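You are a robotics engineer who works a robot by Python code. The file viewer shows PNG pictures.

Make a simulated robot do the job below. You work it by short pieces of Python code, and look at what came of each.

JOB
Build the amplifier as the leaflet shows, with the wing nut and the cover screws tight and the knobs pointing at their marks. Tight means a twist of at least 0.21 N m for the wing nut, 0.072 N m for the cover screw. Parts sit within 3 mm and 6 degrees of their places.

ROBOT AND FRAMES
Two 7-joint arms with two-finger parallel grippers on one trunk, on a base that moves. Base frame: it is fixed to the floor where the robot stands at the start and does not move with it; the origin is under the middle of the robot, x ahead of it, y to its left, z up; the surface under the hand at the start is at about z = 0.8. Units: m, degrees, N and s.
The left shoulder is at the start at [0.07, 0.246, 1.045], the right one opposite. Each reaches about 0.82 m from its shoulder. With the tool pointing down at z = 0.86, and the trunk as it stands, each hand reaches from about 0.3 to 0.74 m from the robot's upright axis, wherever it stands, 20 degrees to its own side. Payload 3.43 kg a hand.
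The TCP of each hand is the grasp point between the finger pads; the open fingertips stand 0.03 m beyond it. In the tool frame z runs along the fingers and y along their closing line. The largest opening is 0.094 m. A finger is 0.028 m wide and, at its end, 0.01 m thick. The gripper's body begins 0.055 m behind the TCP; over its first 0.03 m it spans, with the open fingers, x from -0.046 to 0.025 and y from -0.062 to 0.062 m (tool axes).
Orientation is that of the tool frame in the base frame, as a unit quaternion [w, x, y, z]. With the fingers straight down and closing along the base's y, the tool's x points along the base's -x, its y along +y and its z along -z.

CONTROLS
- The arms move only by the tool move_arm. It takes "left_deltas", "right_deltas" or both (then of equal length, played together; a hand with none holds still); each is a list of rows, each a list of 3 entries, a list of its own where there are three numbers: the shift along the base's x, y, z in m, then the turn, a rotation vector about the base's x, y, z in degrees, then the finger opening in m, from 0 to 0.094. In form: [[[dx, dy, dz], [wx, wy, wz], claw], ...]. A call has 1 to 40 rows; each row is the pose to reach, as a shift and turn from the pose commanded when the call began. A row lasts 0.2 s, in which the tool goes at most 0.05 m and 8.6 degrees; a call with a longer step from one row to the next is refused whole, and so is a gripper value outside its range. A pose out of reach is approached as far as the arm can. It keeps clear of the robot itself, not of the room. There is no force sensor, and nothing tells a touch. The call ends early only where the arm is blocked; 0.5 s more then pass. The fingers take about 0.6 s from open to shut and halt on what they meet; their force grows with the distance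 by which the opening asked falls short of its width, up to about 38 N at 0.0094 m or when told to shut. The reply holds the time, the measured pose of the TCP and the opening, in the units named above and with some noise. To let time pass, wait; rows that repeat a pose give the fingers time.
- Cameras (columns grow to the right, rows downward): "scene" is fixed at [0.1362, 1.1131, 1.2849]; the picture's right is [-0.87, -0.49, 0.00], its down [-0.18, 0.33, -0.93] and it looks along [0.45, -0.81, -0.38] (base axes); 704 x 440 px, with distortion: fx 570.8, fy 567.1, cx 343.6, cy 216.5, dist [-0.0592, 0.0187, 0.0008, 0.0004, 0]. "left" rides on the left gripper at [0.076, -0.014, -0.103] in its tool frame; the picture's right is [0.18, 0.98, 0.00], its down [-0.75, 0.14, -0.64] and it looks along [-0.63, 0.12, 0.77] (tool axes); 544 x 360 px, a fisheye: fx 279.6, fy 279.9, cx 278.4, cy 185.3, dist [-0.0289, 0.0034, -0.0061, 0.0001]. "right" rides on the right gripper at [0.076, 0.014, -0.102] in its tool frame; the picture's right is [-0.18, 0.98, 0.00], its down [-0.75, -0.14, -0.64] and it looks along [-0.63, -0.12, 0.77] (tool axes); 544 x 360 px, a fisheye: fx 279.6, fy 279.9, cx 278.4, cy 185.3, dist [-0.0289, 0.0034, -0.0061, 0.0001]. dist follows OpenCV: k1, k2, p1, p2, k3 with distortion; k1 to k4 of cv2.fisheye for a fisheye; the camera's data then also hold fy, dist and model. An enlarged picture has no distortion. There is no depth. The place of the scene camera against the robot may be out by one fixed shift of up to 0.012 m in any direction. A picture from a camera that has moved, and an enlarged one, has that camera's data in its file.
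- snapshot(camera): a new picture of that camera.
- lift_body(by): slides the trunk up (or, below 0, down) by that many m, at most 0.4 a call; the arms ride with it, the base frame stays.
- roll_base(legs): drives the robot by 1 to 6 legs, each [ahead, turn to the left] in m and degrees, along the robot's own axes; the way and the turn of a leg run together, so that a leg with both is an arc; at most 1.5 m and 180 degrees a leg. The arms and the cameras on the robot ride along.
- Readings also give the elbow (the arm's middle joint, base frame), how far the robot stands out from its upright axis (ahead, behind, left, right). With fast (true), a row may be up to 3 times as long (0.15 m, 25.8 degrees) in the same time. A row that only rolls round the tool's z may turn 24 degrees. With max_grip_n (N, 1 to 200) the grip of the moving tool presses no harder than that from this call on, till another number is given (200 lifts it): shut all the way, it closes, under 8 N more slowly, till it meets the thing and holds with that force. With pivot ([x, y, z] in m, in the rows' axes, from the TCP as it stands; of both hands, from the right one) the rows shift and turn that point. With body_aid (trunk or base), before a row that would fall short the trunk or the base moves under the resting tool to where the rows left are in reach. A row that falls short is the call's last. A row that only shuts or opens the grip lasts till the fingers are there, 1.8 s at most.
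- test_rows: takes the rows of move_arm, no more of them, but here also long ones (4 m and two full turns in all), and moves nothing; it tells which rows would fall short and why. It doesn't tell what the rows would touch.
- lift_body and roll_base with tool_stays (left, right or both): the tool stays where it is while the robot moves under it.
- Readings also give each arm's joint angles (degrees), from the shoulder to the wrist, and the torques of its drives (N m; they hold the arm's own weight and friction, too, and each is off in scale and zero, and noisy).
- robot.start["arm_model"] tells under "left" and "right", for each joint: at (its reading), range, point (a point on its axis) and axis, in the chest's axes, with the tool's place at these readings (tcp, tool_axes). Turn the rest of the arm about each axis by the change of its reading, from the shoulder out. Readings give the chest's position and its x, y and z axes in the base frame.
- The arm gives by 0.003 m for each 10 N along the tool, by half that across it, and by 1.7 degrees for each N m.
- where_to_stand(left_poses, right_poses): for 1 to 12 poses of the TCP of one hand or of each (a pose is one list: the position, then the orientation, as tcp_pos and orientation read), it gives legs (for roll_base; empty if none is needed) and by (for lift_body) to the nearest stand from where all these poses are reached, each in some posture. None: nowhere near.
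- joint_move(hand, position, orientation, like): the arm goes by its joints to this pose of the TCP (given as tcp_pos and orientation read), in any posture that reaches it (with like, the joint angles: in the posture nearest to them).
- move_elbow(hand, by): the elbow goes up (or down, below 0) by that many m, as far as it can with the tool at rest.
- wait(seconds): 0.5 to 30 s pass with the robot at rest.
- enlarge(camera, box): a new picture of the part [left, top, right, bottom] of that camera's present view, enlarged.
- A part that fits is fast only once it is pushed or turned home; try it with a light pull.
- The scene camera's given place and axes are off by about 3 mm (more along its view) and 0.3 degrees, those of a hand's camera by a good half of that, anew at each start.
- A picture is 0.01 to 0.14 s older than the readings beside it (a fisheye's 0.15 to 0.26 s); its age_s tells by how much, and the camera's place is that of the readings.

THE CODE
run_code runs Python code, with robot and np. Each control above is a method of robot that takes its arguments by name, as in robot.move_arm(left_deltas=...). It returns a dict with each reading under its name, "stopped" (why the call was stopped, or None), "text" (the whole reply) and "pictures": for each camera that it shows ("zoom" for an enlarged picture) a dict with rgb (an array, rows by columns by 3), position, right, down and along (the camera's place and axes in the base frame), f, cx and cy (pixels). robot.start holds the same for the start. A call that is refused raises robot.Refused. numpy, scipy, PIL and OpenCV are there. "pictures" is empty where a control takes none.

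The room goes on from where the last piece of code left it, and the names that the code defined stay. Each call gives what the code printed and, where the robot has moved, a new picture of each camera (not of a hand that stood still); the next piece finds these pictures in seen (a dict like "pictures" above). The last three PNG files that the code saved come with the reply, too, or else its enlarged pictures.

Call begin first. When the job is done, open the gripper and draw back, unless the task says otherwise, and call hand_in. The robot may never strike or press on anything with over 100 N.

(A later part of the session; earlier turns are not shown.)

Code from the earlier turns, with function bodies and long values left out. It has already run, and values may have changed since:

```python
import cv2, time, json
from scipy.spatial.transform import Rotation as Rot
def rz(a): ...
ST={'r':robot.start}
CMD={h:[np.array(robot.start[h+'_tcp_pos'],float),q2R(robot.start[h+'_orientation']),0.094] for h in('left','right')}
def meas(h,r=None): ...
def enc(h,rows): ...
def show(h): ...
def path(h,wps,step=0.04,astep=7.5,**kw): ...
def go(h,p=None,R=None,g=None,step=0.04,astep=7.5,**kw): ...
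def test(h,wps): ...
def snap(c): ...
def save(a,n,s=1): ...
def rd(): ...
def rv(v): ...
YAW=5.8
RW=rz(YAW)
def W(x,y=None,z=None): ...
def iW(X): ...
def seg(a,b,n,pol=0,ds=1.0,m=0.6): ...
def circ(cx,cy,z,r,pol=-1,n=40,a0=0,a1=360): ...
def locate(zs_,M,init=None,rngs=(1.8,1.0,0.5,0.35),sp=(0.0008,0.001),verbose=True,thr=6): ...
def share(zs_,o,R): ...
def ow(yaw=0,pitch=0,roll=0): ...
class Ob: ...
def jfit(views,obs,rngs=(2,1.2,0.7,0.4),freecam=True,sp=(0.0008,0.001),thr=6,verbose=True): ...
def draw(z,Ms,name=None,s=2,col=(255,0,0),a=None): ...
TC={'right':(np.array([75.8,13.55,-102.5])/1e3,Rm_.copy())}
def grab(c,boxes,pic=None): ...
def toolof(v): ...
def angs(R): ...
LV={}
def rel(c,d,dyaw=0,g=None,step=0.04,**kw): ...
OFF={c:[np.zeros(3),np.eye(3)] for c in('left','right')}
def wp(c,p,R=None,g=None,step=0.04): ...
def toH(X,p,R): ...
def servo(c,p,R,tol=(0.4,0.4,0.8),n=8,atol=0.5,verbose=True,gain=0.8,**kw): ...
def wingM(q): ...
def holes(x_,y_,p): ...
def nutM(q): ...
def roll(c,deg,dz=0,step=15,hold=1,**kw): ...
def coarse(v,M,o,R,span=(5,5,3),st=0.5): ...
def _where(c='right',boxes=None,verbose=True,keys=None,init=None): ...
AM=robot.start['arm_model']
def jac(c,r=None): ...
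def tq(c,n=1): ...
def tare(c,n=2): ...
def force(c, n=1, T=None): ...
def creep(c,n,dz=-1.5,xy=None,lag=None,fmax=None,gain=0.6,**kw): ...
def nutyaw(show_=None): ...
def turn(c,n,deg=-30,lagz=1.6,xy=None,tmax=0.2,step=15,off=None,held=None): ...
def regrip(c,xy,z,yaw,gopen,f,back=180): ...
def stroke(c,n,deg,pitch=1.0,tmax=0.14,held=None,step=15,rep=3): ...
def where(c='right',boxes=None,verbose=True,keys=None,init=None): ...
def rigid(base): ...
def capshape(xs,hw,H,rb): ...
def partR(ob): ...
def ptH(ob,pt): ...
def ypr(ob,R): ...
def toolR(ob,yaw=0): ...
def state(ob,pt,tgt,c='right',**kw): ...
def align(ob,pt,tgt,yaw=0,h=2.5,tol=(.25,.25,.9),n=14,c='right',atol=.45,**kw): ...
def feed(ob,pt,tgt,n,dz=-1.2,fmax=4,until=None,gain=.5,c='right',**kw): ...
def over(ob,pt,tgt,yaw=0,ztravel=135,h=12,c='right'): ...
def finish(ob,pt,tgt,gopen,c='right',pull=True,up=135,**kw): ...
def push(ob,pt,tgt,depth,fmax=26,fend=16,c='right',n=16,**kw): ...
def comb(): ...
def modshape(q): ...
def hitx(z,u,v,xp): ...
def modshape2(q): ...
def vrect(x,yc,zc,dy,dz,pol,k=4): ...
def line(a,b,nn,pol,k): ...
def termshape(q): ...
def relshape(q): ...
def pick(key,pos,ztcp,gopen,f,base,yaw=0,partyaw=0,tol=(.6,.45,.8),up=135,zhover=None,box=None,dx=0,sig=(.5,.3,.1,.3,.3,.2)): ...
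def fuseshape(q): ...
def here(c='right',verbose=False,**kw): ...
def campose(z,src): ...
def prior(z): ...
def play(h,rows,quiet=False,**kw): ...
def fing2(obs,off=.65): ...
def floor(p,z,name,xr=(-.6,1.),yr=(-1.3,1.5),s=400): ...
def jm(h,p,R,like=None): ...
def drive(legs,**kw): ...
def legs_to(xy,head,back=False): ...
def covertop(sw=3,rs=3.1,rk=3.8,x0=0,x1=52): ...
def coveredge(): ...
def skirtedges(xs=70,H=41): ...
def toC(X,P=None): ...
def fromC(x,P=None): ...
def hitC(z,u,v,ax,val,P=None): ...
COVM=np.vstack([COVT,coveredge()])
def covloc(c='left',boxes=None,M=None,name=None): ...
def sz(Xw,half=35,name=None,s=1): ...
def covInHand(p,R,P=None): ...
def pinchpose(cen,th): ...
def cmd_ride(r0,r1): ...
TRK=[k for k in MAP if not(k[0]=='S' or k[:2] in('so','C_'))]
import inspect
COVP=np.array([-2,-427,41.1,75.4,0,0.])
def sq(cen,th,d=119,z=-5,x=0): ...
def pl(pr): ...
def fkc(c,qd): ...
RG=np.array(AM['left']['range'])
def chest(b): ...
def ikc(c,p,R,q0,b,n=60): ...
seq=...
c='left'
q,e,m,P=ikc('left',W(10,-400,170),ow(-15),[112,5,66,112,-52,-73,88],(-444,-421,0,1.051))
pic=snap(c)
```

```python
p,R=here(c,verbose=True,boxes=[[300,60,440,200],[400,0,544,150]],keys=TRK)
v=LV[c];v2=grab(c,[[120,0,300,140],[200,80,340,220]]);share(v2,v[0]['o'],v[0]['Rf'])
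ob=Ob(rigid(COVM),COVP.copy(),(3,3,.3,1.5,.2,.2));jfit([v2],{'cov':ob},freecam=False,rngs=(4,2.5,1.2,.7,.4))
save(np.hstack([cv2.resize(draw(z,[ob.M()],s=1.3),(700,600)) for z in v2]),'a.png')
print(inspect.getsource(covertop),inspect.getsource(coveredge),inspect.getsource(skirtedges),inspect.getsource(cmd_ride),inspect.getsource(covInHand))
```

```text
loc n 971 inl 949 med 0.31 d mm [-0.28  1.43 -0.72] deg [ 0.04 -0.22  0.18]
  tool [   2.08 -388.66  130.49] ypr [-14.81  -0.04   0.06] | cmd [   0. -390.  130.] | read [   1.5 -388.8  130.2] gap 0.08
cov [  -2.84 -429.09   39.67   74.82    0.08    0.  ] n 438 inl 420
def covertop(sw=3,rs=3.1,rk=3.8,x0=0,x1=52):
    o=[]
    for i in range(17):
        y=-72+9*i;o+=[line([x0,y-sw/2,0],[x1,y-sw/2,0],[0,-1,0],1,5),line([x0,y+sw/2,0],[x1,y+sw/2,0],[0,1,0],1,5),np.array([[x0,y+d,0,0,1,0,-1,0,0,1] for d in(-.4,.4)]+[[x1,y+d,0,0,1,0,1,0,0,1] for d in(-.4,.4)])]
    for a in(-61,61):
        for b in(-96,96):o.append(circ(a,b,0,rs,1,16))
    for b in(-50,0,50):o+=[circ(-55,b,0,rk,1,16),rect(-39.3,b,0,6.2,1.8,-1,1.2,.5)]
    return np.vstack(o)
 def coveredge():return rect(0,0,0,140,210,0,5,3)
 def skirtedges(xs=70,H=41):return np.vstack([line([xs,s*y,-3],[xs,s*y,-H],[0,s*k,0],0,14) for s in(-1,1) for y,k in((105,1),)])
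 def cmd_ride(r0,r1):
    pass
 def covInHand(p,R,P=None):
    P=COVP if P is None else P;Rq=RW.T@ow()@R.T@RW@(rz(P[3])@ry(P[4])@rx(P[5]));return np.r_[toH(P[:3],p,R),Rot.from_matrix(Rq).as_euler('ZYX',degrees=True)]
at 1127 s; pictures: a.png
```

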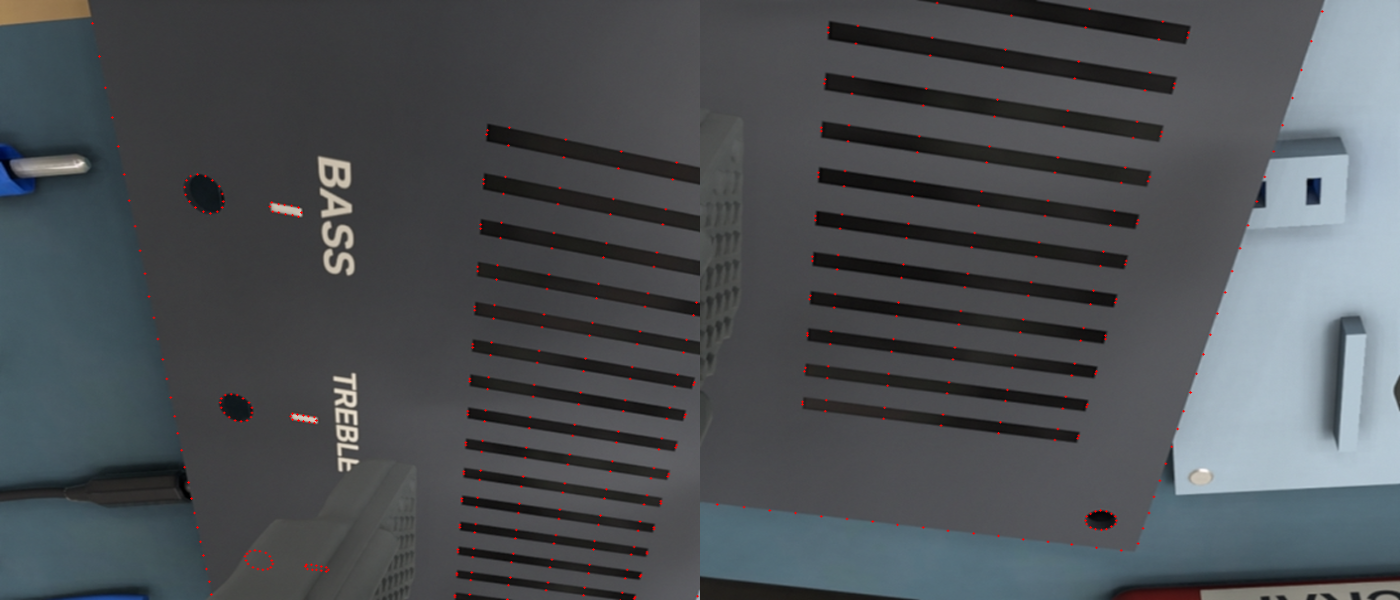

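```python
COVP=ob.p.copy();COVP[4:]=0
go('left',W(-20,-330,230),ow(-15),0.08)
print(legs_to((-444,-230),0))
drive(legs_to((-444,-230),0))
show('left');show('right')
```

```text
left t 1128.1 p [ 0.4834 -0.2308  1.027 ] err mm [ 2.7  1.9 -3. ] aerr [ 0.   -0.    0.02] gap 0.08 q [163.0, 11.3, 34.2, 105.5, 2.5, -79.9, 46.4]
[[0, np.float64(89.86095851826201)], [np.float64(0.19080585395655952), 0], [0, np.float64(-90.06095851826198)]]
robot [0.0375, -0.178, 10.2] W [-455. -231.] stopped None [0.506, 0.272, 0.358, 0.346]
left t 1137.5 p [ 0.4444 -0.011   1.0283] err mm [0. 0. 0.] aerr [0. 0. 0.] gap 0.08 q [162.6, 12.0, 34.8, 105.5, 1.7, -80.5, 47.4]
right t 1137.5 p [ 0.5356 -0.3785  1.0899] err mm [0. 0. 0.] aerr [0. 0. 0.] gap 0.0935 q [169.7, -19.2, -21.1, 99.0, 50.1, -94.2, -3.5]
at 1137 s; pictures: scene, right, left
```

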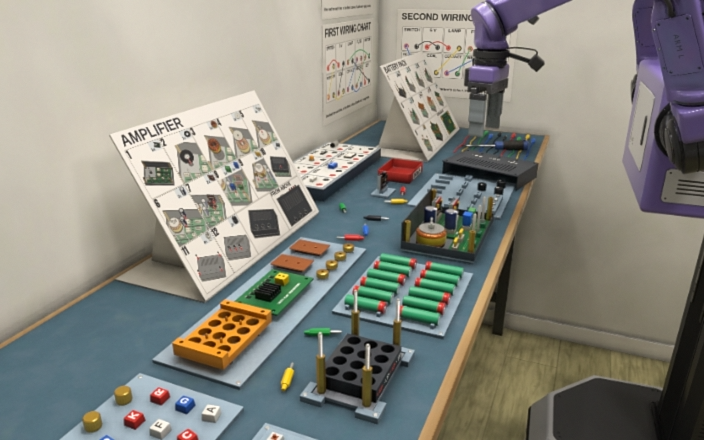

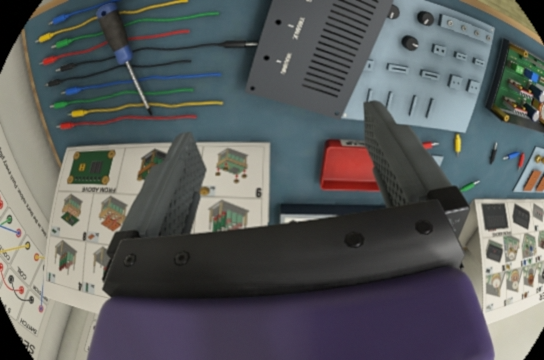

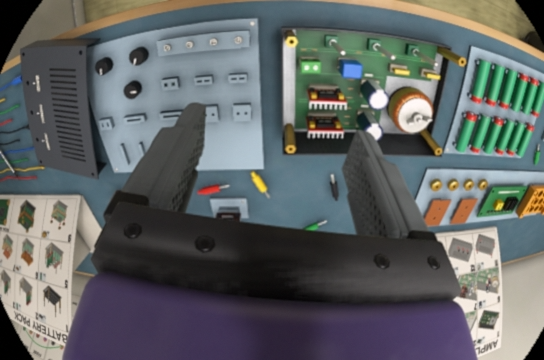

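```python
def basenow():
    r=ST['r'];x,y,h=r['robot x, y, heading'];w=iW([x,y,.8]);return (w[0],w[1],h-YAW,r['chest position'][2])
b=basenow();print(b)
seq=[([-2.8,-429,140],74.8),([-2.8,-429,40],74.8),([-2,-427,100],75),([0,-380,100],56),([0,-330,100],37),([0,-270,130],18),([0,-200,135],0),([0,0,135],0),([0,0,64],0)]
Q0={}
for k,h in enumerate(['left','right']):
    q=[130,20,40,90,0,-100,30] if k==0 else [130,10,-30,90,30,-85,-150]
    for i,s in enumerate(seq):
        q,e,m,P=ikc(h,*sq(*s,x=-5)[k],q,b);print(' ',h,q.round(0),round(e,1),round(m),'elbow',P[3].round(0),'wrist',P[5].round(0))
        if i==0:Q0[h]=q
L=[pl(sq(*s,x=-5)[0]) for s in seq];Rr=[pl(sq(*s,x=-5)[1]) for s in seq]
r=robot.where_to_stand(left_poses=L,right_poses=Rr);print(r['text'])
```

```text
(np.float64(-455.3513560873503), np.float64(-230.765232453702), 4.3999999999999995, 1.051)
  left [122. -17.  78.  80. -28. -91.  97.] 0.0 6 elbow [-171.  -77.  388.] wrist [-119. -403.  325.]
  left [ 97. -16.  81.  82. -53. -96. 106.] 0.0 7 elbow [-134.  -72.  280.] wrist [-119. -403.  225.]
  left [ 101.  -15.   87.   82.  -46. -104.  109.] 0.0 8 elbow [-136.  -66.  303.] wrist [-118. -401.  285.]
  left [  99.    2.   88.   98.  -48. -106.   91.] 0.0 25 elbow [-122.   17.  295.] wrist [-101. -318.  285.]
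  left [  96.   17.   90.  107.  -49. -109.   68.] 0.0 37 elbow [-131.   93.  282.] wrist [ -76. -238.  285.]
  left [  98.   30.   92.  109.  -43. -115.   41.] 0.0 35 elbow [-157.  156.  288.] wrist [ -42. -158.  315.]
  left [  97.   40.   93.  107.  -43. -118.   12.] 0.0 37 elbow [-186.  199.  282.] wrist [ -5. -81. 320.]
  left [  97.   68.   93.  106.  -43. -122.  -13.] 0.0 38 elbow [-294.  283.  269.] wrist [ -5. 119. 320.]
  left [  90.   69.   90.  108.  -55. -109.  -20.] 0.0 36 elbow [-297.  285.  251.] wrist [ -5. 119. 249.]
  right [ 147.    9.    4.   89.    8.  -69. -137.] 0.0 23 elbow [-188. -504.  474.] wrist [ 111. -465.  325.]
  right [ 135.   16.   10.   90.  -10.  -56. -132.] 0.0 35 elbow [-148. -534.  427.] wrist [ 111. -465.  225.]
  right [ 140.   22.   16.   90.  -14.  -68. -124.] 0.0 30 elbow [-169. -560.  441.] wrist [ 112. -463.  285.]
  right [ 142.   22.   17.   94.  -15.  -66. -103.] 0.0 28 elbow [-176. -560.  448.] wrist [  96. -451.  285.]
  right [145.  22.  18. 101. -18. -64. -79.] 0.0 25 elbow [-188. -559.  459.] wrist [  68. -428.  285.]
  right [149.  24.  26. 107. -20. -69. -48.] 0.0 21 elbow [-204. -565.  471.] wrist [  32. -385.  315.]
  right [146.  23.  39. 111. -24. -71. -15.] 0.0 24 elbow [-193. -557.  465.] wrist [  -5. -319.  320.]
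  right [124.  -2.  62.  80. -24. -86.   7.] 0.0 21 elbow [-129. -420.  402.] wrist [  -5. -119.  320.]
  right [112.  -0.  66.  82. -40. -84.  12.] 0.0 23 elbow [-102. -426.  346.] wrist [  -5. -119.  249.]
legs: [[0.075, 0.0]]
by: 0.2
at 1137 s; pictures: scene
```

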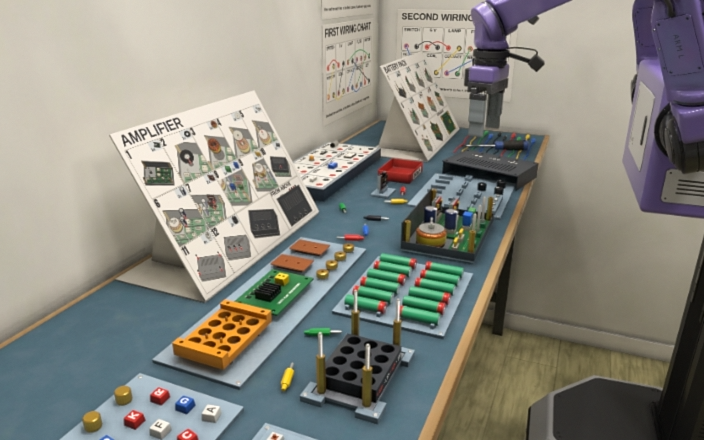

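```python
for i in range(len(seq)):
    print(i,robot.where_to_stand(left_poses=[L[i]])['text'].replace('\n',' '),'|',robot.where_to_stand(right_poses=[Rr[i]])['text'].replace('\n',' '))
for bb in [(-455,-231,hd,1.051) for hd in (0,-5,-10)]+[(-420,-231,hd,1.051) for hd in (0,-5,-10)]+[(-420,-260,0,1.051),(-420,-260,0,1.1)]:
    out=[]
    for h,k,i,q in [('left',0,0,Q0['left']),('left',0,1,Q0['left']),('right',1,0,Q0['right']),('right',1,7,[124,-2,62,80,-24,-86,7]),('right',1,8,[124,-2,62,80,-24,-86,7])]:
        out.append(round(ikc(h,*sq(*seq[i],x=-5)[k],q,bb)[2]))
    print(bb,out)
```

```text
0 legs: [[0.075, 0.0]] by: 0.0 | legs: [] by: 0.0
1 legs: [[0.0, -90.0], [0.075, 0.0], [0.0, 90.0]] by: 0.0 | legs: [] by: 0.0
2 legs: [[0.0, -90.0], [0.075, 0.0], [0.0, 90.0]] by: 0.0 | legs: [] by: 0.0
3 legs: [] by: 0.0 | legs: [] by: 0.0
4 legs: [] by: 0.0 | legs: [] by: 0.0
5 legs: [] by: 0.0 | legs: [] by: 0.0
6 legs: [] by: 0.0 | legs: [] by: 0.0
7 legs: [] by: 0.0 | legs: [[0.0, 15.0]] by: 0.0
8 legs: [] by: 0.0 | legs: [[0.0, 15.0]] by: 0.0
(-455, -231, 0, 1.051) [12, 11, 29, 18, 18]
(-455, -231, -5, 1.051) [18, 16, 33, 12, 12]
(-455, -231, -10, 1.051) [23, 21, 29, 5, 5]
(-420, -231, 0, 1.051) [12, 11, 23, 20, 19]
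(-420, -231, -5, 1.051) [17, 15, 28, 14, 13]
(-420, -231, -10, 1.051) [22, 20, 31, 8, 8]
(-420, -260, 0, 1.051) [18, 15, 24, 15, 14]
(-420, -260, 0, 1.1) [16, 14, 29, 14, 14]
at 1137 s; pictures: scene
```

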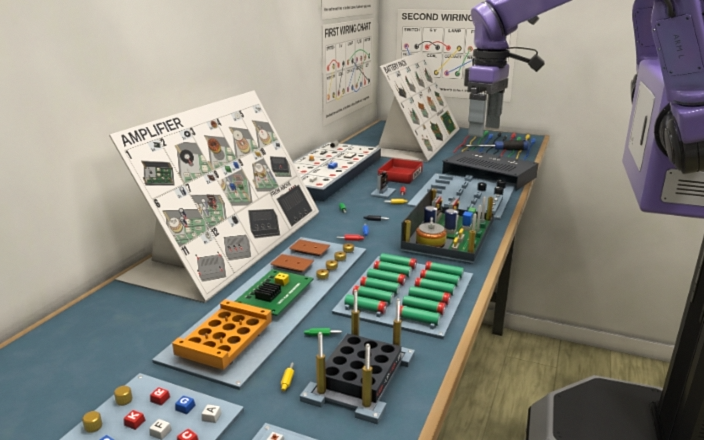

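```python
for hd,ii in [(-13,[0,1,2,3,4]),(20,[6,7,8])]:
    bb=(b[0],b[1],hd,1.051)
    for k,h in enumerate(['left','right']):
        q=[130,20,40,90,0,-100,30] if k==0 else ([130,10,-30,90,30,-85,-150] if hd<0 else [130,10,30,90,-30,-85,0])
        for i in ii:
            q,e,m,P=ikc(h,*sq(*seq[i],x=-5)[k],q,bb);print(hd,' ',h,q.round(0),round(e,1),round(m),'elbow',P[3].round(0),'wrist',P[5].round(0))
            if i==0:Q0[h]=q
drive([[0,-17.4]]);b=basenow();print(b)
for i in range(len(seq)):
    print(i,robot.where_to_stand(left_poses=[L[i]])['text'].replace('\n',' '),'|',robot.where_to_stand(right_poses=[Rr[i]])['text'].replace('\n',' '))
```

```text
-13   left [135.  -2.  64.  97. -22. -77.  96.] 0.0 21 elbow [-139.  -90.  447.] wrist [-119. -403.  325.]
-13   left [117.  -2.  64.  99. -44. -73. 106.] 0.0 21 elbow [ -89. -101.  369.] wrist [-119. -403.  225.]
-13   left [117.   3.  73.  99. -39. -85. 110.] 0.0 26 elbow [-86. -80. 377.] wrist [-118. -401.  285.]
-13   left [114.  21.  74. 114. -45. -90.  93.] 0.0 30 elbow [-69.   8. 360.] wrist [-101. -318.  285.]
-13   left [111.  39.  76. 123. -47. -97.  71.] 0.0 21 elbow [-78.  94. 333.] wrist [ -76. -238.  285.]
-13   right [ 129.   -1.   26.   62.    4.  -83. -129.] 0.0 22 elbow [-209. -523.  411.] wrist [ 111. -465.  325.]
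-13   right [ 116.    4.   35.   64.  -16.  -74. -125.] 0.0 27 elbow [-185. -552.  357.] wrist [ 111. -465.  225.]
-13   right [ 119.    8.   44.   64.  -19.  -85. -118.] 0.0 31 elbow [-196. -567.  370.] wrist [ 112. -463.  285.]
-13   right [120.  10.  45.  69. -22. -83. -96.] 0.0 33 elbow [-202. -574.  378.] wrist [  96. -451.  285.]
-13   right [123.  11.  47.  79. -25. -80. -72.] 0.0 34 elbow [-212. -580.  392.] wrist [  68. -428.  285.]
20   left [118.  13.  68.  89. -34. -93. -15.] 0.0 36 elbow [-248.  144.  378.] wrist [ -5. -81. 320.]
20   left [ 116.   37.   65.   89.  -38. -100.  -33.] 0.0 54 elbow [-317.  241.  350.] wrist [ -5. 119. 320.]
20   left [109.  37.  64.  90. -48. -91. -35.] 0.0 54 elbow [-308.  246.  319.] wrist [ -5. 119. 249.]
20   right [145.  59.  43. 127. -39. -94.  12.] 0.0 17 elbow [-123. -629.  374.] wrist [  -5. -319.  320.]
20   right [126.  21.  61.  99. -33. -87.  20.] 0.0 44 elbow [ -62. -439.  403.] wrist [  -5. -119.  320.]
20   right [117.  21.  60. 101. -44. -80.  21.] 0.0 43 elbow [ -42. -432.  365.] wrist [  -5. -119.  249.]
robot [0.0359, -0.1774, -7.5] W [-457. -230.] stopped None [0.506, 0.272, 0.357, 0.346]
(np.float64(-456.8825314431666), np.float64(-230.00661395291203), -13.3, 1.051)
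0 legs: [] by: 0.0 | legs: [[0.075, 0.0]] by: 0.0
1 legs: [] by: 0.0 | legs: [[0.075, 0.0]] by: 0.0
2 legs: [] by: 0.0 | legs: [[0.075, 0.0]] by: 0.0
3 legs: [] by: 0.0 | legs: [[0.075, 0.0]] by: 0.0
4 legs: [] by: 0.0 | legs: [[0.0, -90.0], [-0.075, 0.0], [0.0, 90.0]] by: 0.0
5 legs: [] by: 0.0 | legs: [] by: 0.0
6 legs: [] by: 0.0 | legs: [[0.0, -90.0], [-0.075, 0.0], [0.0, 90.0]] by: 0.0
7 legs: [] by: 0.0 | legs: [[0.0, 45.0], [0.1061, 0.0], [0.0, -45.0]] by: 0.1
8 legs: [] by: 0.0 | legs: [[0.0, 45.0], [0.1061, 0.0], [0.0, -45.0]] by: 0.0
at 1139 s; pictures: scene, right, left
```

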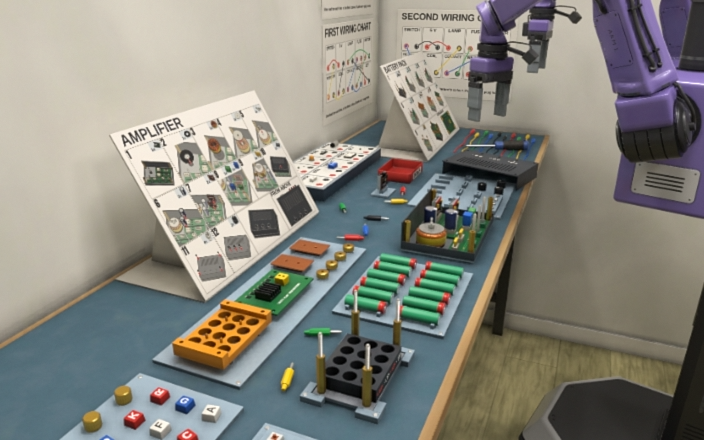

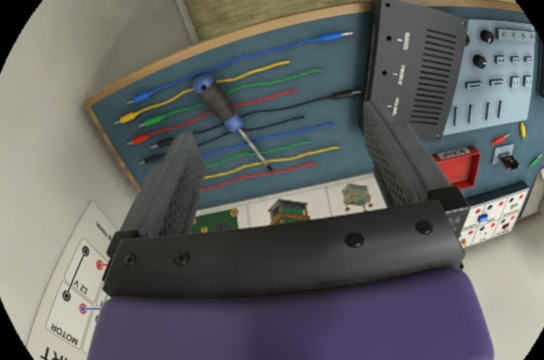

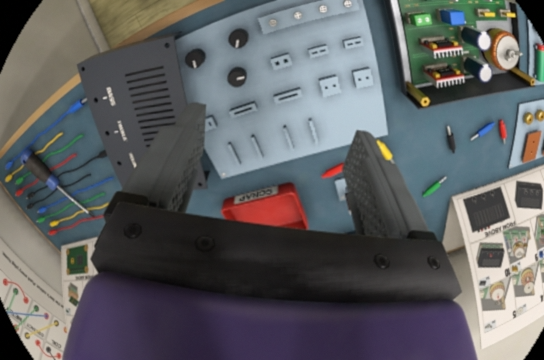

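```python
drive([[0.045,0]]);b=basenow();print(b)
for i in range(5):
    print(i,robot.where_to_stand(left_poses=[L[i]])['text'].replace('\n',' '),'|',robot.where_to_stand(right_poses=[Rr[i]])['text'].replace('\n',' '))
for k,h in enumerate(['left','right']):
    q,e,m,P=ikc(h,*sq([-2.8,-429,200],74.8,d=130,x=-5)[k],Q0[h],b);print(h,q.round(0),e,m);Q0[h]=q
show('left');show('right');print(iW(CMD['left'][0]),iW(CMD['right'][0]))
```

```text
robot [0.0788, -0.1834, -7.5] W [-415. -240.] stopped None [0.504, 0.272, 0.357, 0.346]
(np.float64(-414.80848681750933), np.float64(-240.31121335503317), -13.3, 1.0523)
0 legs: [] by: 0.0 | legs: [[0.075, 0.0]] by: 0.0
1 legs: [] by: 0.0 | legs: [[0.0, -90.0], [-0.075, 0.0], [0.0, 90.0]] by: 0.0
2 legs: [] by: 0.0 | legs: [[0.075, 0.0]] by: 0.0
3 legs: [] by: 0.0 | legs: [] by: 0.0
4 legs: [] by: 0.0 | legs: [] by: 0.0
left [134.   5.  77. 103. -21. -90. 112.] 1.5425312303626428e-13 27.58078974971985
right [ 134.    7.   39.   69.   -5.  -92. -117.] 1.6137496658051077e-13 30.402184514438996
left t 1140.7 p [ 0.5194 -0.1506  1.0284] err mm [0. 0. 0.] aerr [0. 0. 0.] gap 0.08 q [162.6, 12.0, 34.9, 105.4, 1.8, -80.4, 47.4]
right t 1140.7 p [ 0.4951 -0.5261  1.0916] err mm [0. 0. 0.] aerr [0. 0. 0.] gap 0.0935 q [169.7, -19.2, -21.0, 98.9, 50.1, -94.3, -3.3]
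[  26.8506 -252.2045  228.4   ] [ -35.2716 -623.3266  291.6   ]
at 1141 s; pictures: scene, right, left
```

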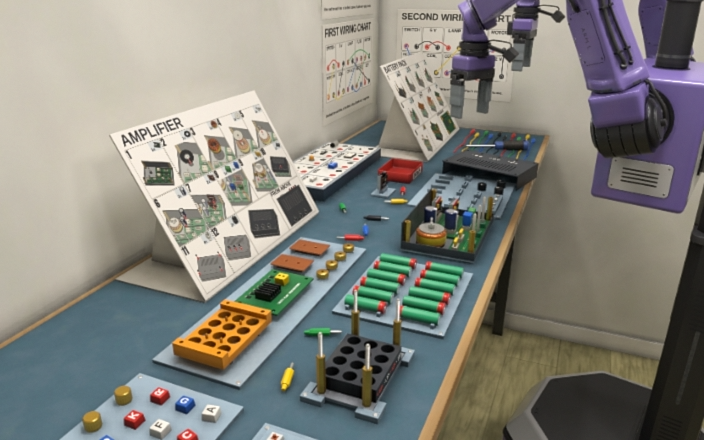

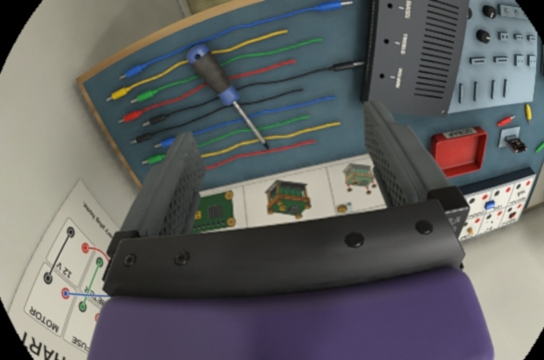

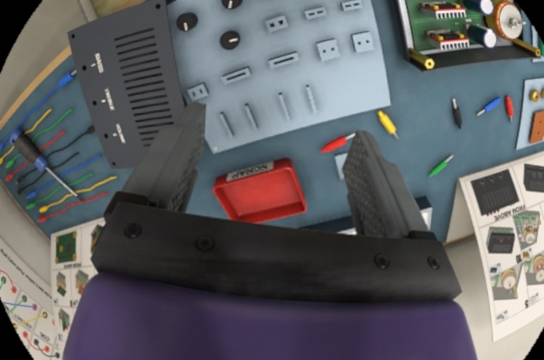

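```python
pR,RR=sq([-2.8,-429,200],74.8,d=130,x=-5)[1]
print(angs(CMD['right'][1]))
test('right',[(W(60,-520,250),ow(70),0.08),(pR,RR,0.08),(pR-[0,0,0.16],RR,0.08)])
```

```text
[-4.7687 -0.001  -0.1146]
every row is in reach
at 1141 s; pictures: scene
```

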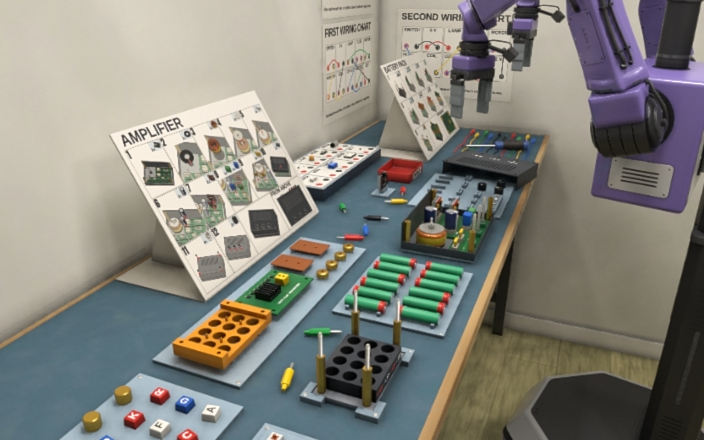

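```python
path('right',[(W(60,-520,250),ow(70),0.08),(pR,RR,0.08)])
pL,RL=sq([-2.8,-429,200],74.8,d=130,x=-5)[0]
test('left',[(pL,RL,0.08),(pL-[0,0,0.16],RL,0.08)])
```

```text
right t 1145.8 p [ 0.6364 -0.3547  0.994 ] err mm [ 1.2  1.  -1. ] aerr [-0.23  0.02  0.11] gap 0.0797 q [140.6, -1.1, 25.3, 71.1, 9.2, -86.2, -127.7]
every row is in reach
at 1146 s; pictures: scene, right
```

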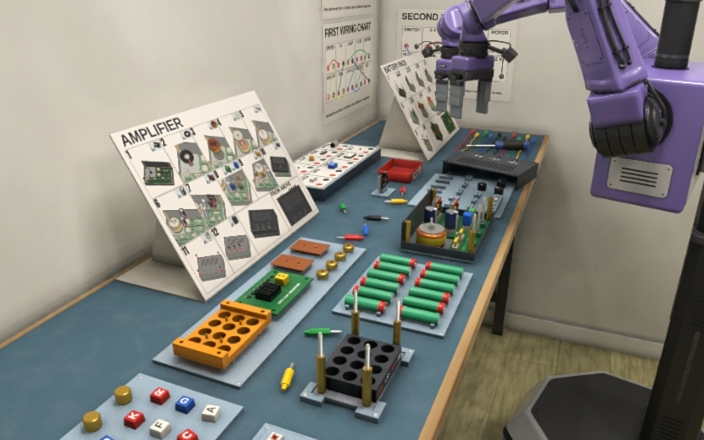

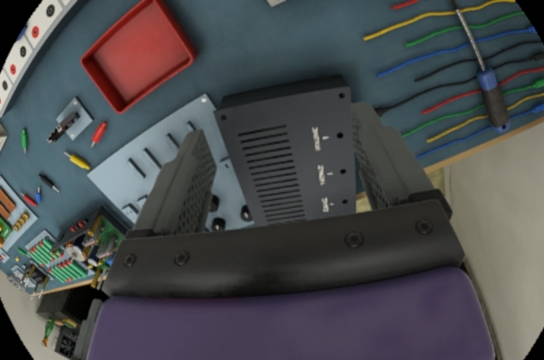

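```python
go('left',pL,RL,0.08)
def play2(rl,rr,**kw):
    for i in range(0,len(rl),40):
        a,b_=rl[i:i+40],rr[i:i+40]
        r=robot.move_arm(left_deltas=enc('left',a),right_deltas=enc('right',b_),**kw);ST['r']=r
        CMD['left']=[a[-1][0].copy(),a[-1][1].copy(),a[-1][2]];CMD['right']=[b_[-1][0].copy(),b_[-1][1].copy(),b_[-1][2]]
        if r['stopped']:print('STOPPED',r['stopped'],r['text']);return r
    return r
def rows2(wps,step=10,astep=2,cen=None):
    # wps: cumulative (dx,dy,dz mm in W, dyaw) about the midpoint of the two commanded TCPs
    c0=(CMD['left'][0]+CMD['right'][0])/2 if cen is None else cen;cur=np.zeros(4);out=[[],[]]
    for w in wps:
        w=np.array(w,float);n=max(1,int(np.ceil(max(np.linalg.norm(w[:3]-cur[:3])/step,abs(w[3]-cur[3])/astep)-1e-6)))
        for i in range(1,n+1):
            x=cur+(w-cur)*i/n
            for k,h in enumerate(['left','right']):
                p,R,g=CMD[h];out[k].append((c0+RW@x[:3]/1e3+rz(x[3])@(p-c0),rz(x[3])@R,g))
        cur=w
    return out
def test2(wps,**kw):
    rl,rr=rows2(wps,**kw)
    if len(rl)>40:I=np.linspace(0,len(rl)-1,40).astype(int);rl=[rl[i] for i in I];rr=[rr[i] for i in I]
    print(robot.test_rows(left_deltas=enc('left',rl),right_deltas=enc('right',rr))['text'])
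def mv2(wps,step=10,astep=2,hold=1,**kw):
    rl,rr=rows2(wps,step,astep);return play2(rl+[rl[-1]]*hold,rr+[rr[-1]]*hold,**kw)
test2([(0,0,-160,0),(0,0,-100,0),(0,60,-100,-37),(0,130,-60,-75)])
mv2([(0,0,-95,0)],step=25);rd();show('left');show('right')
for h in ['left','right']:save(snap(h)['rgb'],h+'.png',2)
```

```text
left t 1147.5 p [ 0.3811 -0.314   0.9944] err mm [ 2.4 -0.8 -0.6] aerr [ 0.33 -0.14 -0.  ] gap 0.08 q [157.6, -4.7, 61.0, 103.1, 1.2, -74.6, 87.8]
every row is in reach
left t 1149.5 p [ 0.3786 -0.3114  0.8996] err mm [-0.1  1.8 -0.4] aerr [ 0.22 -0.13 -0.  ] gap 0.08 q [151.8, -11.5, 56.5, 108.6, -8.3, -57.1, 84.9]
right t 1149.5 p [ 0.6358 -0.3555  0.9027] err mm [0.6 0.2 2.7] aerr [-0.11  0.01  0.11] gap 0.0797 q [134.0, -1.9, 23.3, 76.9, 1.7, -70.9, -131.6]
at 1149 s; pictures: scene, right, left, left.png, right.png
```

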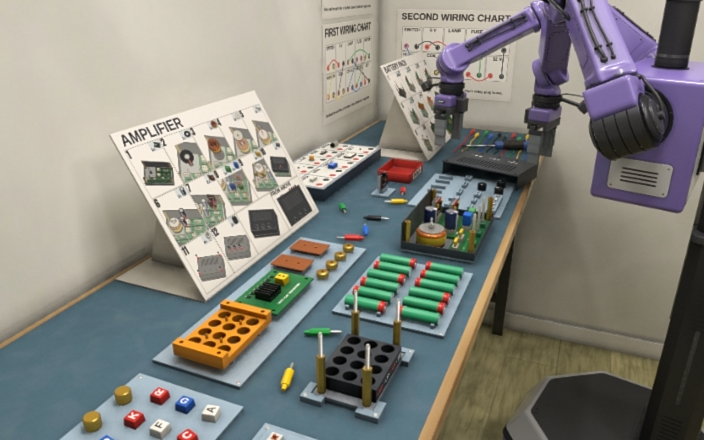

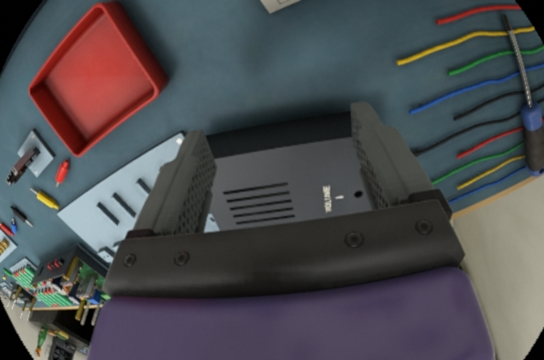

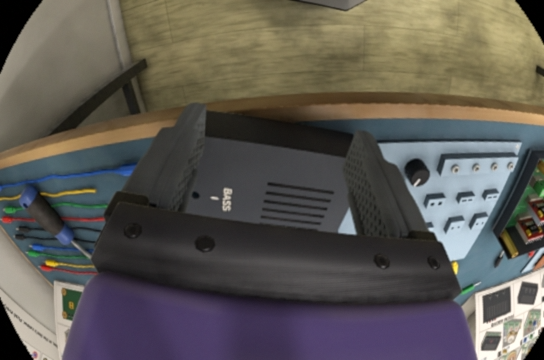

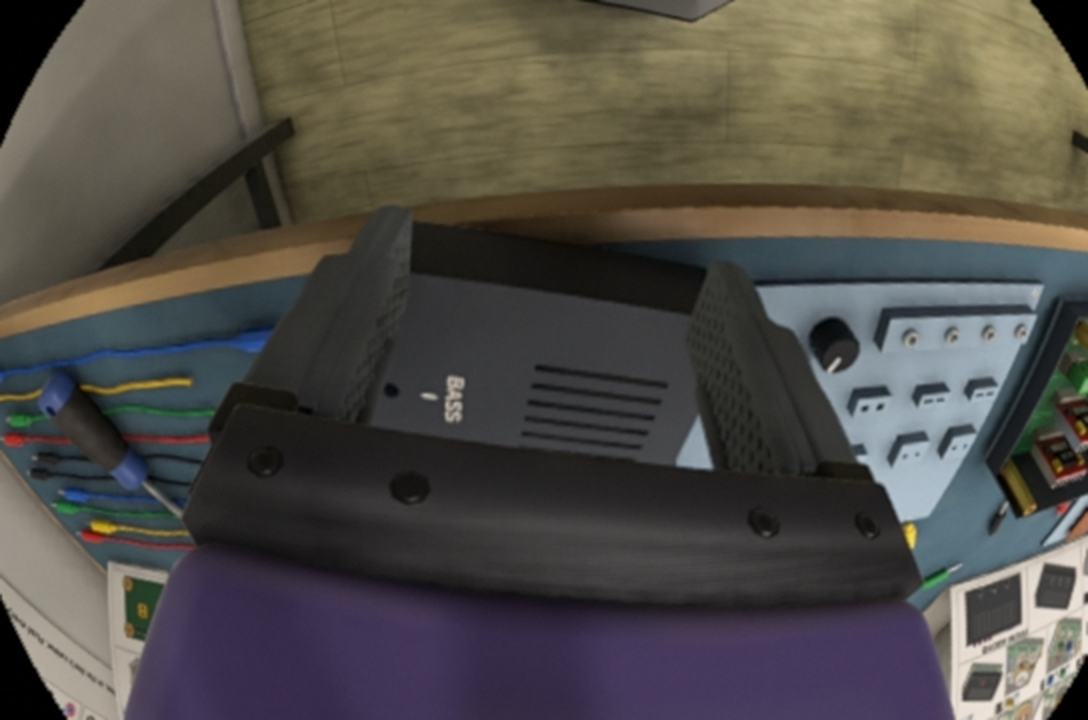

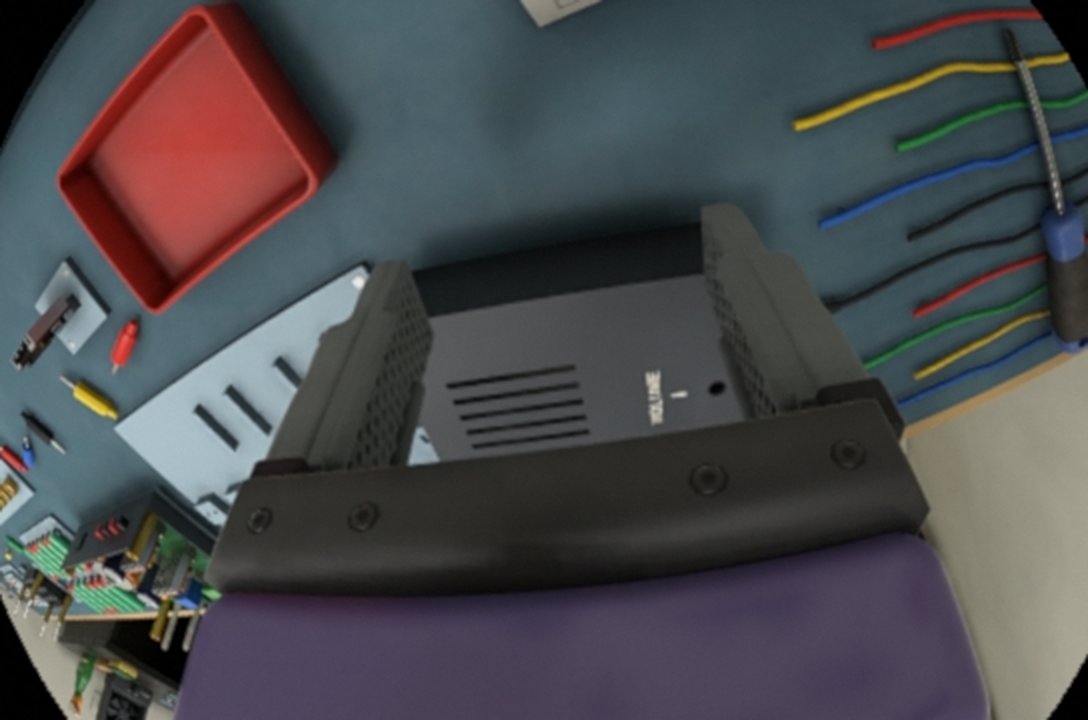

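```python
def visM(M,c,gap=None):
    # drop model points hidden by the hand's own fingers and body (tool frame test along the ray)
    p,R=iW(CMD[c][0])+OFF[c][0],RW.T@OFF[c][1]@CMD[c][1];t=TC[c][0]*1e3;X=(M[:,:3]-p)@R;g=(gap if gap is not None else meas(c)[2])*500;ok=np.ones(len(M),bool)
    for s in np.linspace(0.02,0.995,120):
        Y=t+(X-t)*s;ay=abs(Y[:,1])
        ok&=~((abs(Y[:,0])<15.5)&(Y[:,2]<31.5)&(ay>g-1.5)&(ay<g+np.where(Y[:,2]>13,12,17.5)))
        ok&=~((Y[:,2]<-53)&(Y[:,0]<26)&(ay<64))
    return M[ok]
BS=[[200,100,370,230]]
for h in ['left','right']:
    OFF[h]=[np.array([1.,1,0]),np.eye(3)]
    Mw=visM(rigid(COVM)(COVP),h);v=grab(h,[[190,100,360,240]]);o,R=prior(v[0])
    locate(v,Mw,rngs=(1.6,1,.6,.35),init=coarse(v,Mw,o,R,span=(5,5,4)),sp=(.002,.002));p,R=toolof(v);LV[h]=v
    OFF[h]=[p-iW(CMD[h][0]),R@CMD[h][1].T];print(h,'tool in cover',toC(p).round(2),angs(R).round(2),'off',OFF[h][0].round(2),'true-read',(p-iW(meas(h)[0])).round(1))
    draw(v[0],[Mw],h+'.png',s=1.6)
```

```text
loc n 108 inl 107 med 0.13 d mm [ 1.33  0.19 -1.33] deg [ 0.08 -0.04  0.17]
left tool in cover [ -2.43 128.7   59.27] [-15.15  -0.05   0.25] off [ 1.87  2.01 -1.06] true-read [ 1.8  0.2 -0.7]
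loc n 102 inl 101 med 0.13 d mm [ 1.04  0.37 -0.28] deg [-0.01 -0.07 -0.12]
right tool in cover [  -4.53 -131.82   61.73] [164.65  -0.09   0.12] off [ 1.85 -0.06  1.39] true-read [ 1.2 -0.2 -1.3]
at 1149 s; pictures: left.png, right.png
```

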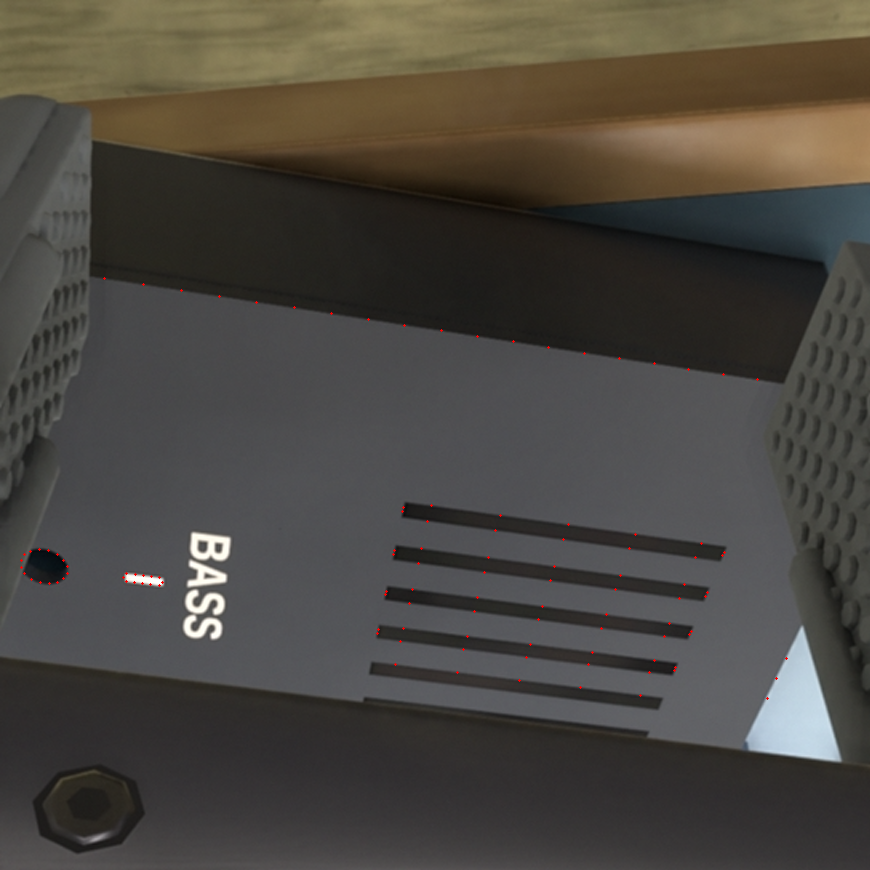

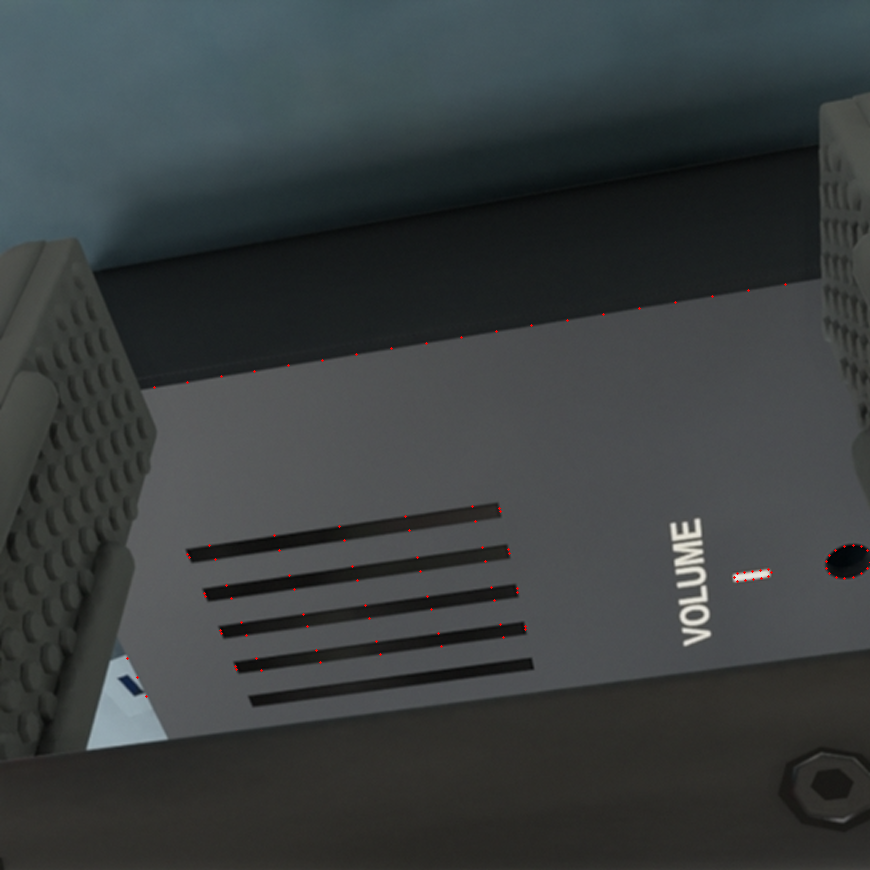

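```python
def set2(tl,tr,step=10,hold=1,**kw):
    # targets (pW,R,g) in true coordinates, offset-compensated, played together
    T={'left':tl,'right':tr};E={}
    for h in T:
        w=wp(h,T[h][0],T[h][1],T[h][2]);E[h]=(w[0],w[1] if w[1] is not None else CMD[h][1],w[2] if w[2] is not None else CMD[h][2])
    n=max(1,max(int(np.ceil(max(np.linalg.norm(E[h][0]-CMD[h][0])*1e3/step,np.degrees(np.linalg.norm(Rot.from_matrix(E[h][1]@CMD[h][1].T).as_rotvec()))/3))) for h in T))
    rows={h:[(CMD[h][0]+(E[h][0]-CMD[h][0])*i/n,rv(Rot.from_matrix(E[h][1]@CMD[h][1].T).as_rotvec()*i/n)@CMD[h][1],E[h][2]) for i in range(1,n+1)] for h in T}
    return play2(rows['left']+[rows['left'][-1]]*hold,rows['right']+[rows['right'][-1]]*hold,**kw)
th=COVP[3]
def side(d,z,x=-4,g=0.04,dr=None):return (fromC([x,d,z]),ow(th-90),g),(fromC([x,-(dr or d),z]),ow(th+90),g)
set2(*side(126,40));set2(*side(126,-3),step=8);rd()
for h in ['left','right']:show(h);save(snap(h)['rgb'],h+'.png',2)
sz([0,-425,20],45,'a.png')
```

```text
left t 1153.3 p [ 0.3832 -0.3163  0.8383] err mm [ 2.1 -1.1  0.6] aerr [0.25 0.   0.03] gap 0.04 q [141.3, -14.4, 54.4, 107.8, -21.8, -50.2, 90.5]
right t 1153.3 p [ 0.6299 -0.3535  0.8349] err mm [ 0.3  0.7 -0.4] aerr [-0.01  0.04 -0.06] gap 0.0397 q [127.7, -3.2, 21.9, 78.4, -2.6, -61.5, -133.5]
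at 1153 s; pictures: scene, right, left, left.png, right.png, a.png
```

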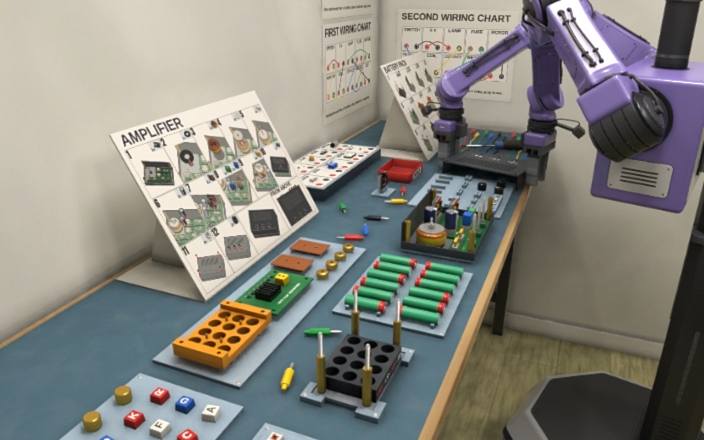

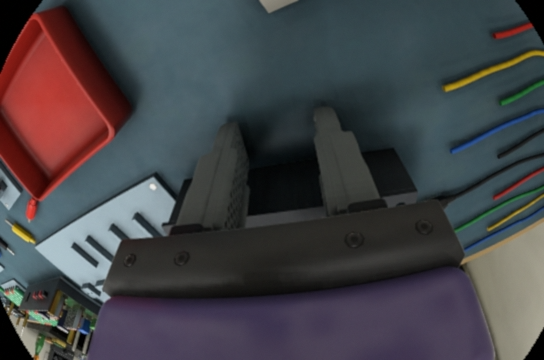

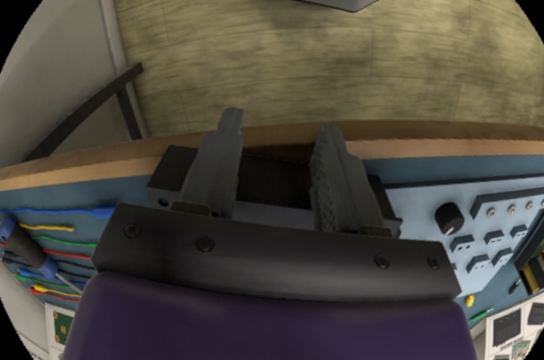

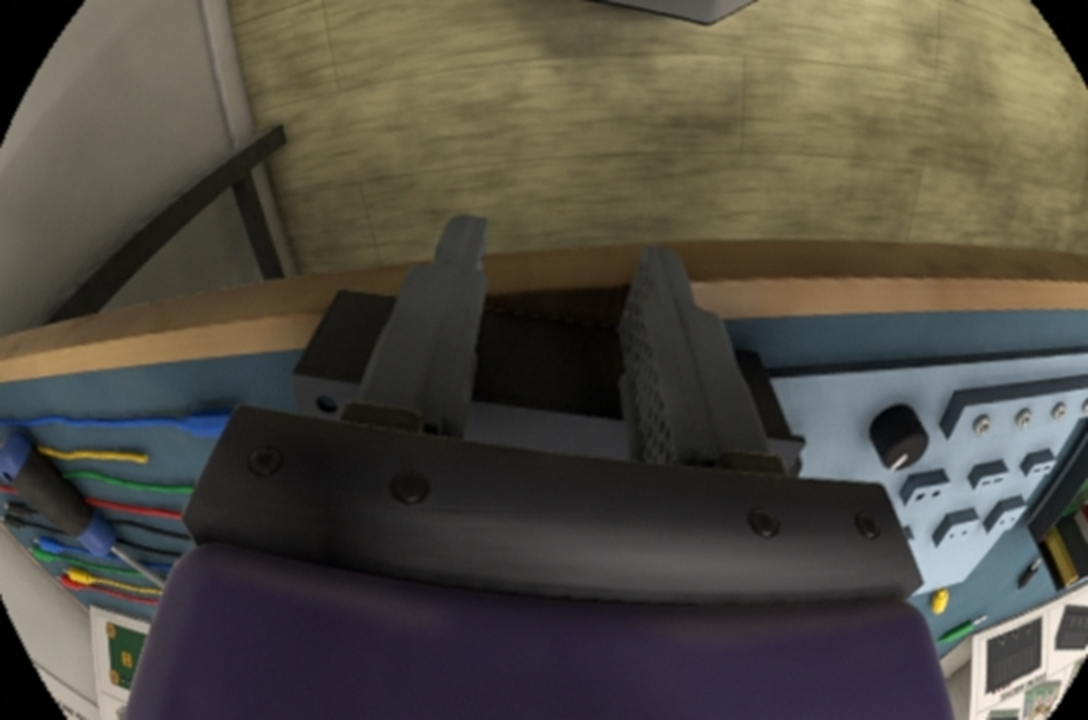

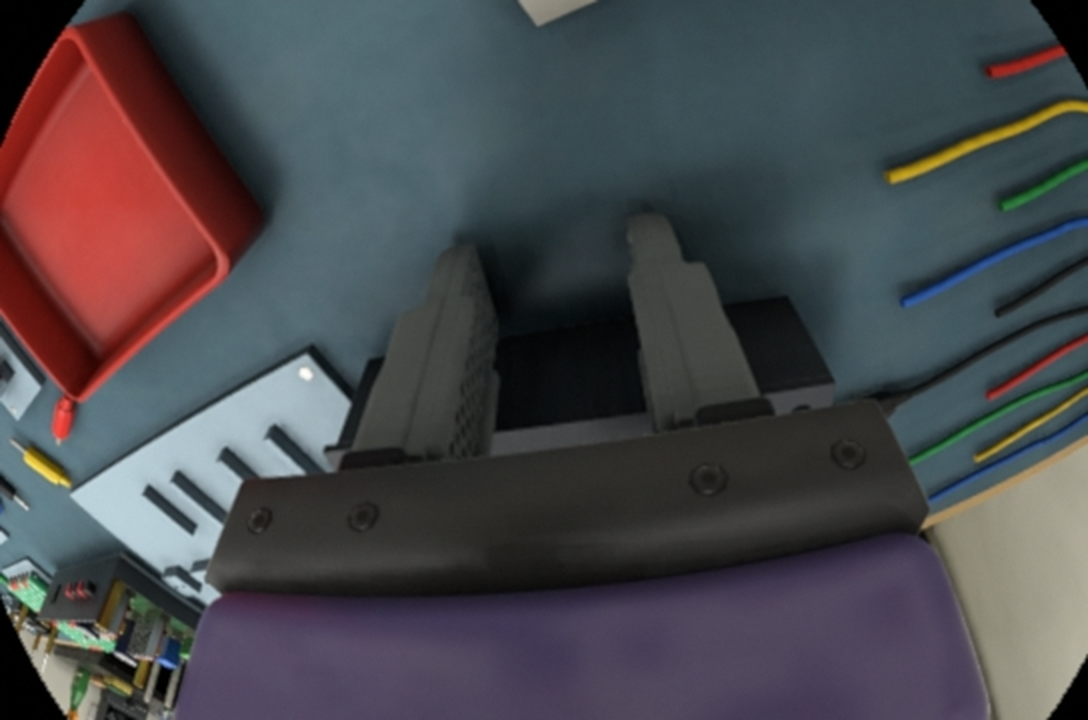

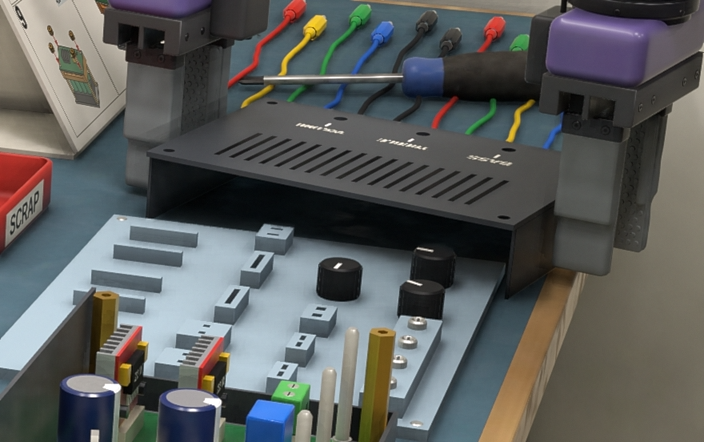

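```python
def sidem(s,H=40.5):
    y=105*s
    return np.vstack([seg([-70,y,0],[70,y,0],[0,0,1],0,2,1),seg([-70,y,-H],[65.5,y,-H],[0,0,-1],0,2,1),seg([-70,y,0],[-70,y,-H],[-1,0,0],0,1.5,1),seg([65.5,y,-5],[65.5,y,-H],[1,0,0],0,1.5,1),
      seg([-70,y,0],[-70,y-20*s,0],[-1,0,0],0,1.2,1),seg([70,y,0],[70,y-20*s,0],[1,0,0],0,1.2,1),circ(-61,96*s,0,3.1,0,20),circ(61,96*s,0,3.1,0,20)])
SB={'left':[[135,125,255,225],[230,125,350,235],[330,150,440,250]],'right':[[135,150,245,245],[225,135,345,235],[330,125,440,225]]}
def covside(h,name=None,span=(2,2,2)):
    Mw=visM(rigid(sidem(1 if h=='left' else -1))(COVP),h);v=grab(h,SB[h]);o,R=prior(v[0])
    locate(v,Mw,rngs=(1.6,1,.6,.35),init=coarse(v,Mw,o,R,span=span),sp=(.002,.002),thr=3);p,R=toolof(v);LV[h]=v
    OFF[h]=[p-iW(CMD[h][0]),R@CMD[h][1].T];print(h,'tool in cover',toC(p).round(2),angs(R).round(2),'off',OFF[h][0].round(2),'true-read',(p-iW(meas(h)[0])).round(1))
    if name:save(np.hstack([cv2.resize(np.clip(draw(z,[Mw],s=1.2)*1.6,0,255),(560,500)) for z in v]),name)
    return p,R
for h in ['left','right']:covside(h,h+'.png')
```

```text
loc n 94 inl 79 med 0.33 d mm [-0.84  4.47  0.01] deg [-0.78 -0.64 -0.65]
left tool in cover [ -4.4  125.01  -2.11] [-15.79   0.53  -0.86] off [ 2.73  1.36 -0.17] true-read [ 0.8  2.7 -0.7]
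loc n 105 inl 96 med 0.23 d mm [-0.08 -0.07  0.44] deg [-0.21 -0.03 -0.01]
right tool in cover [  -2.29 -126.58   -5.84] [164.75   0.04   0.  ] off [ 2.86  1.44 -1.44] true-read [ 2.4  0.8 -1.1]
at 1153 s; pictures: left.png, right.png
```

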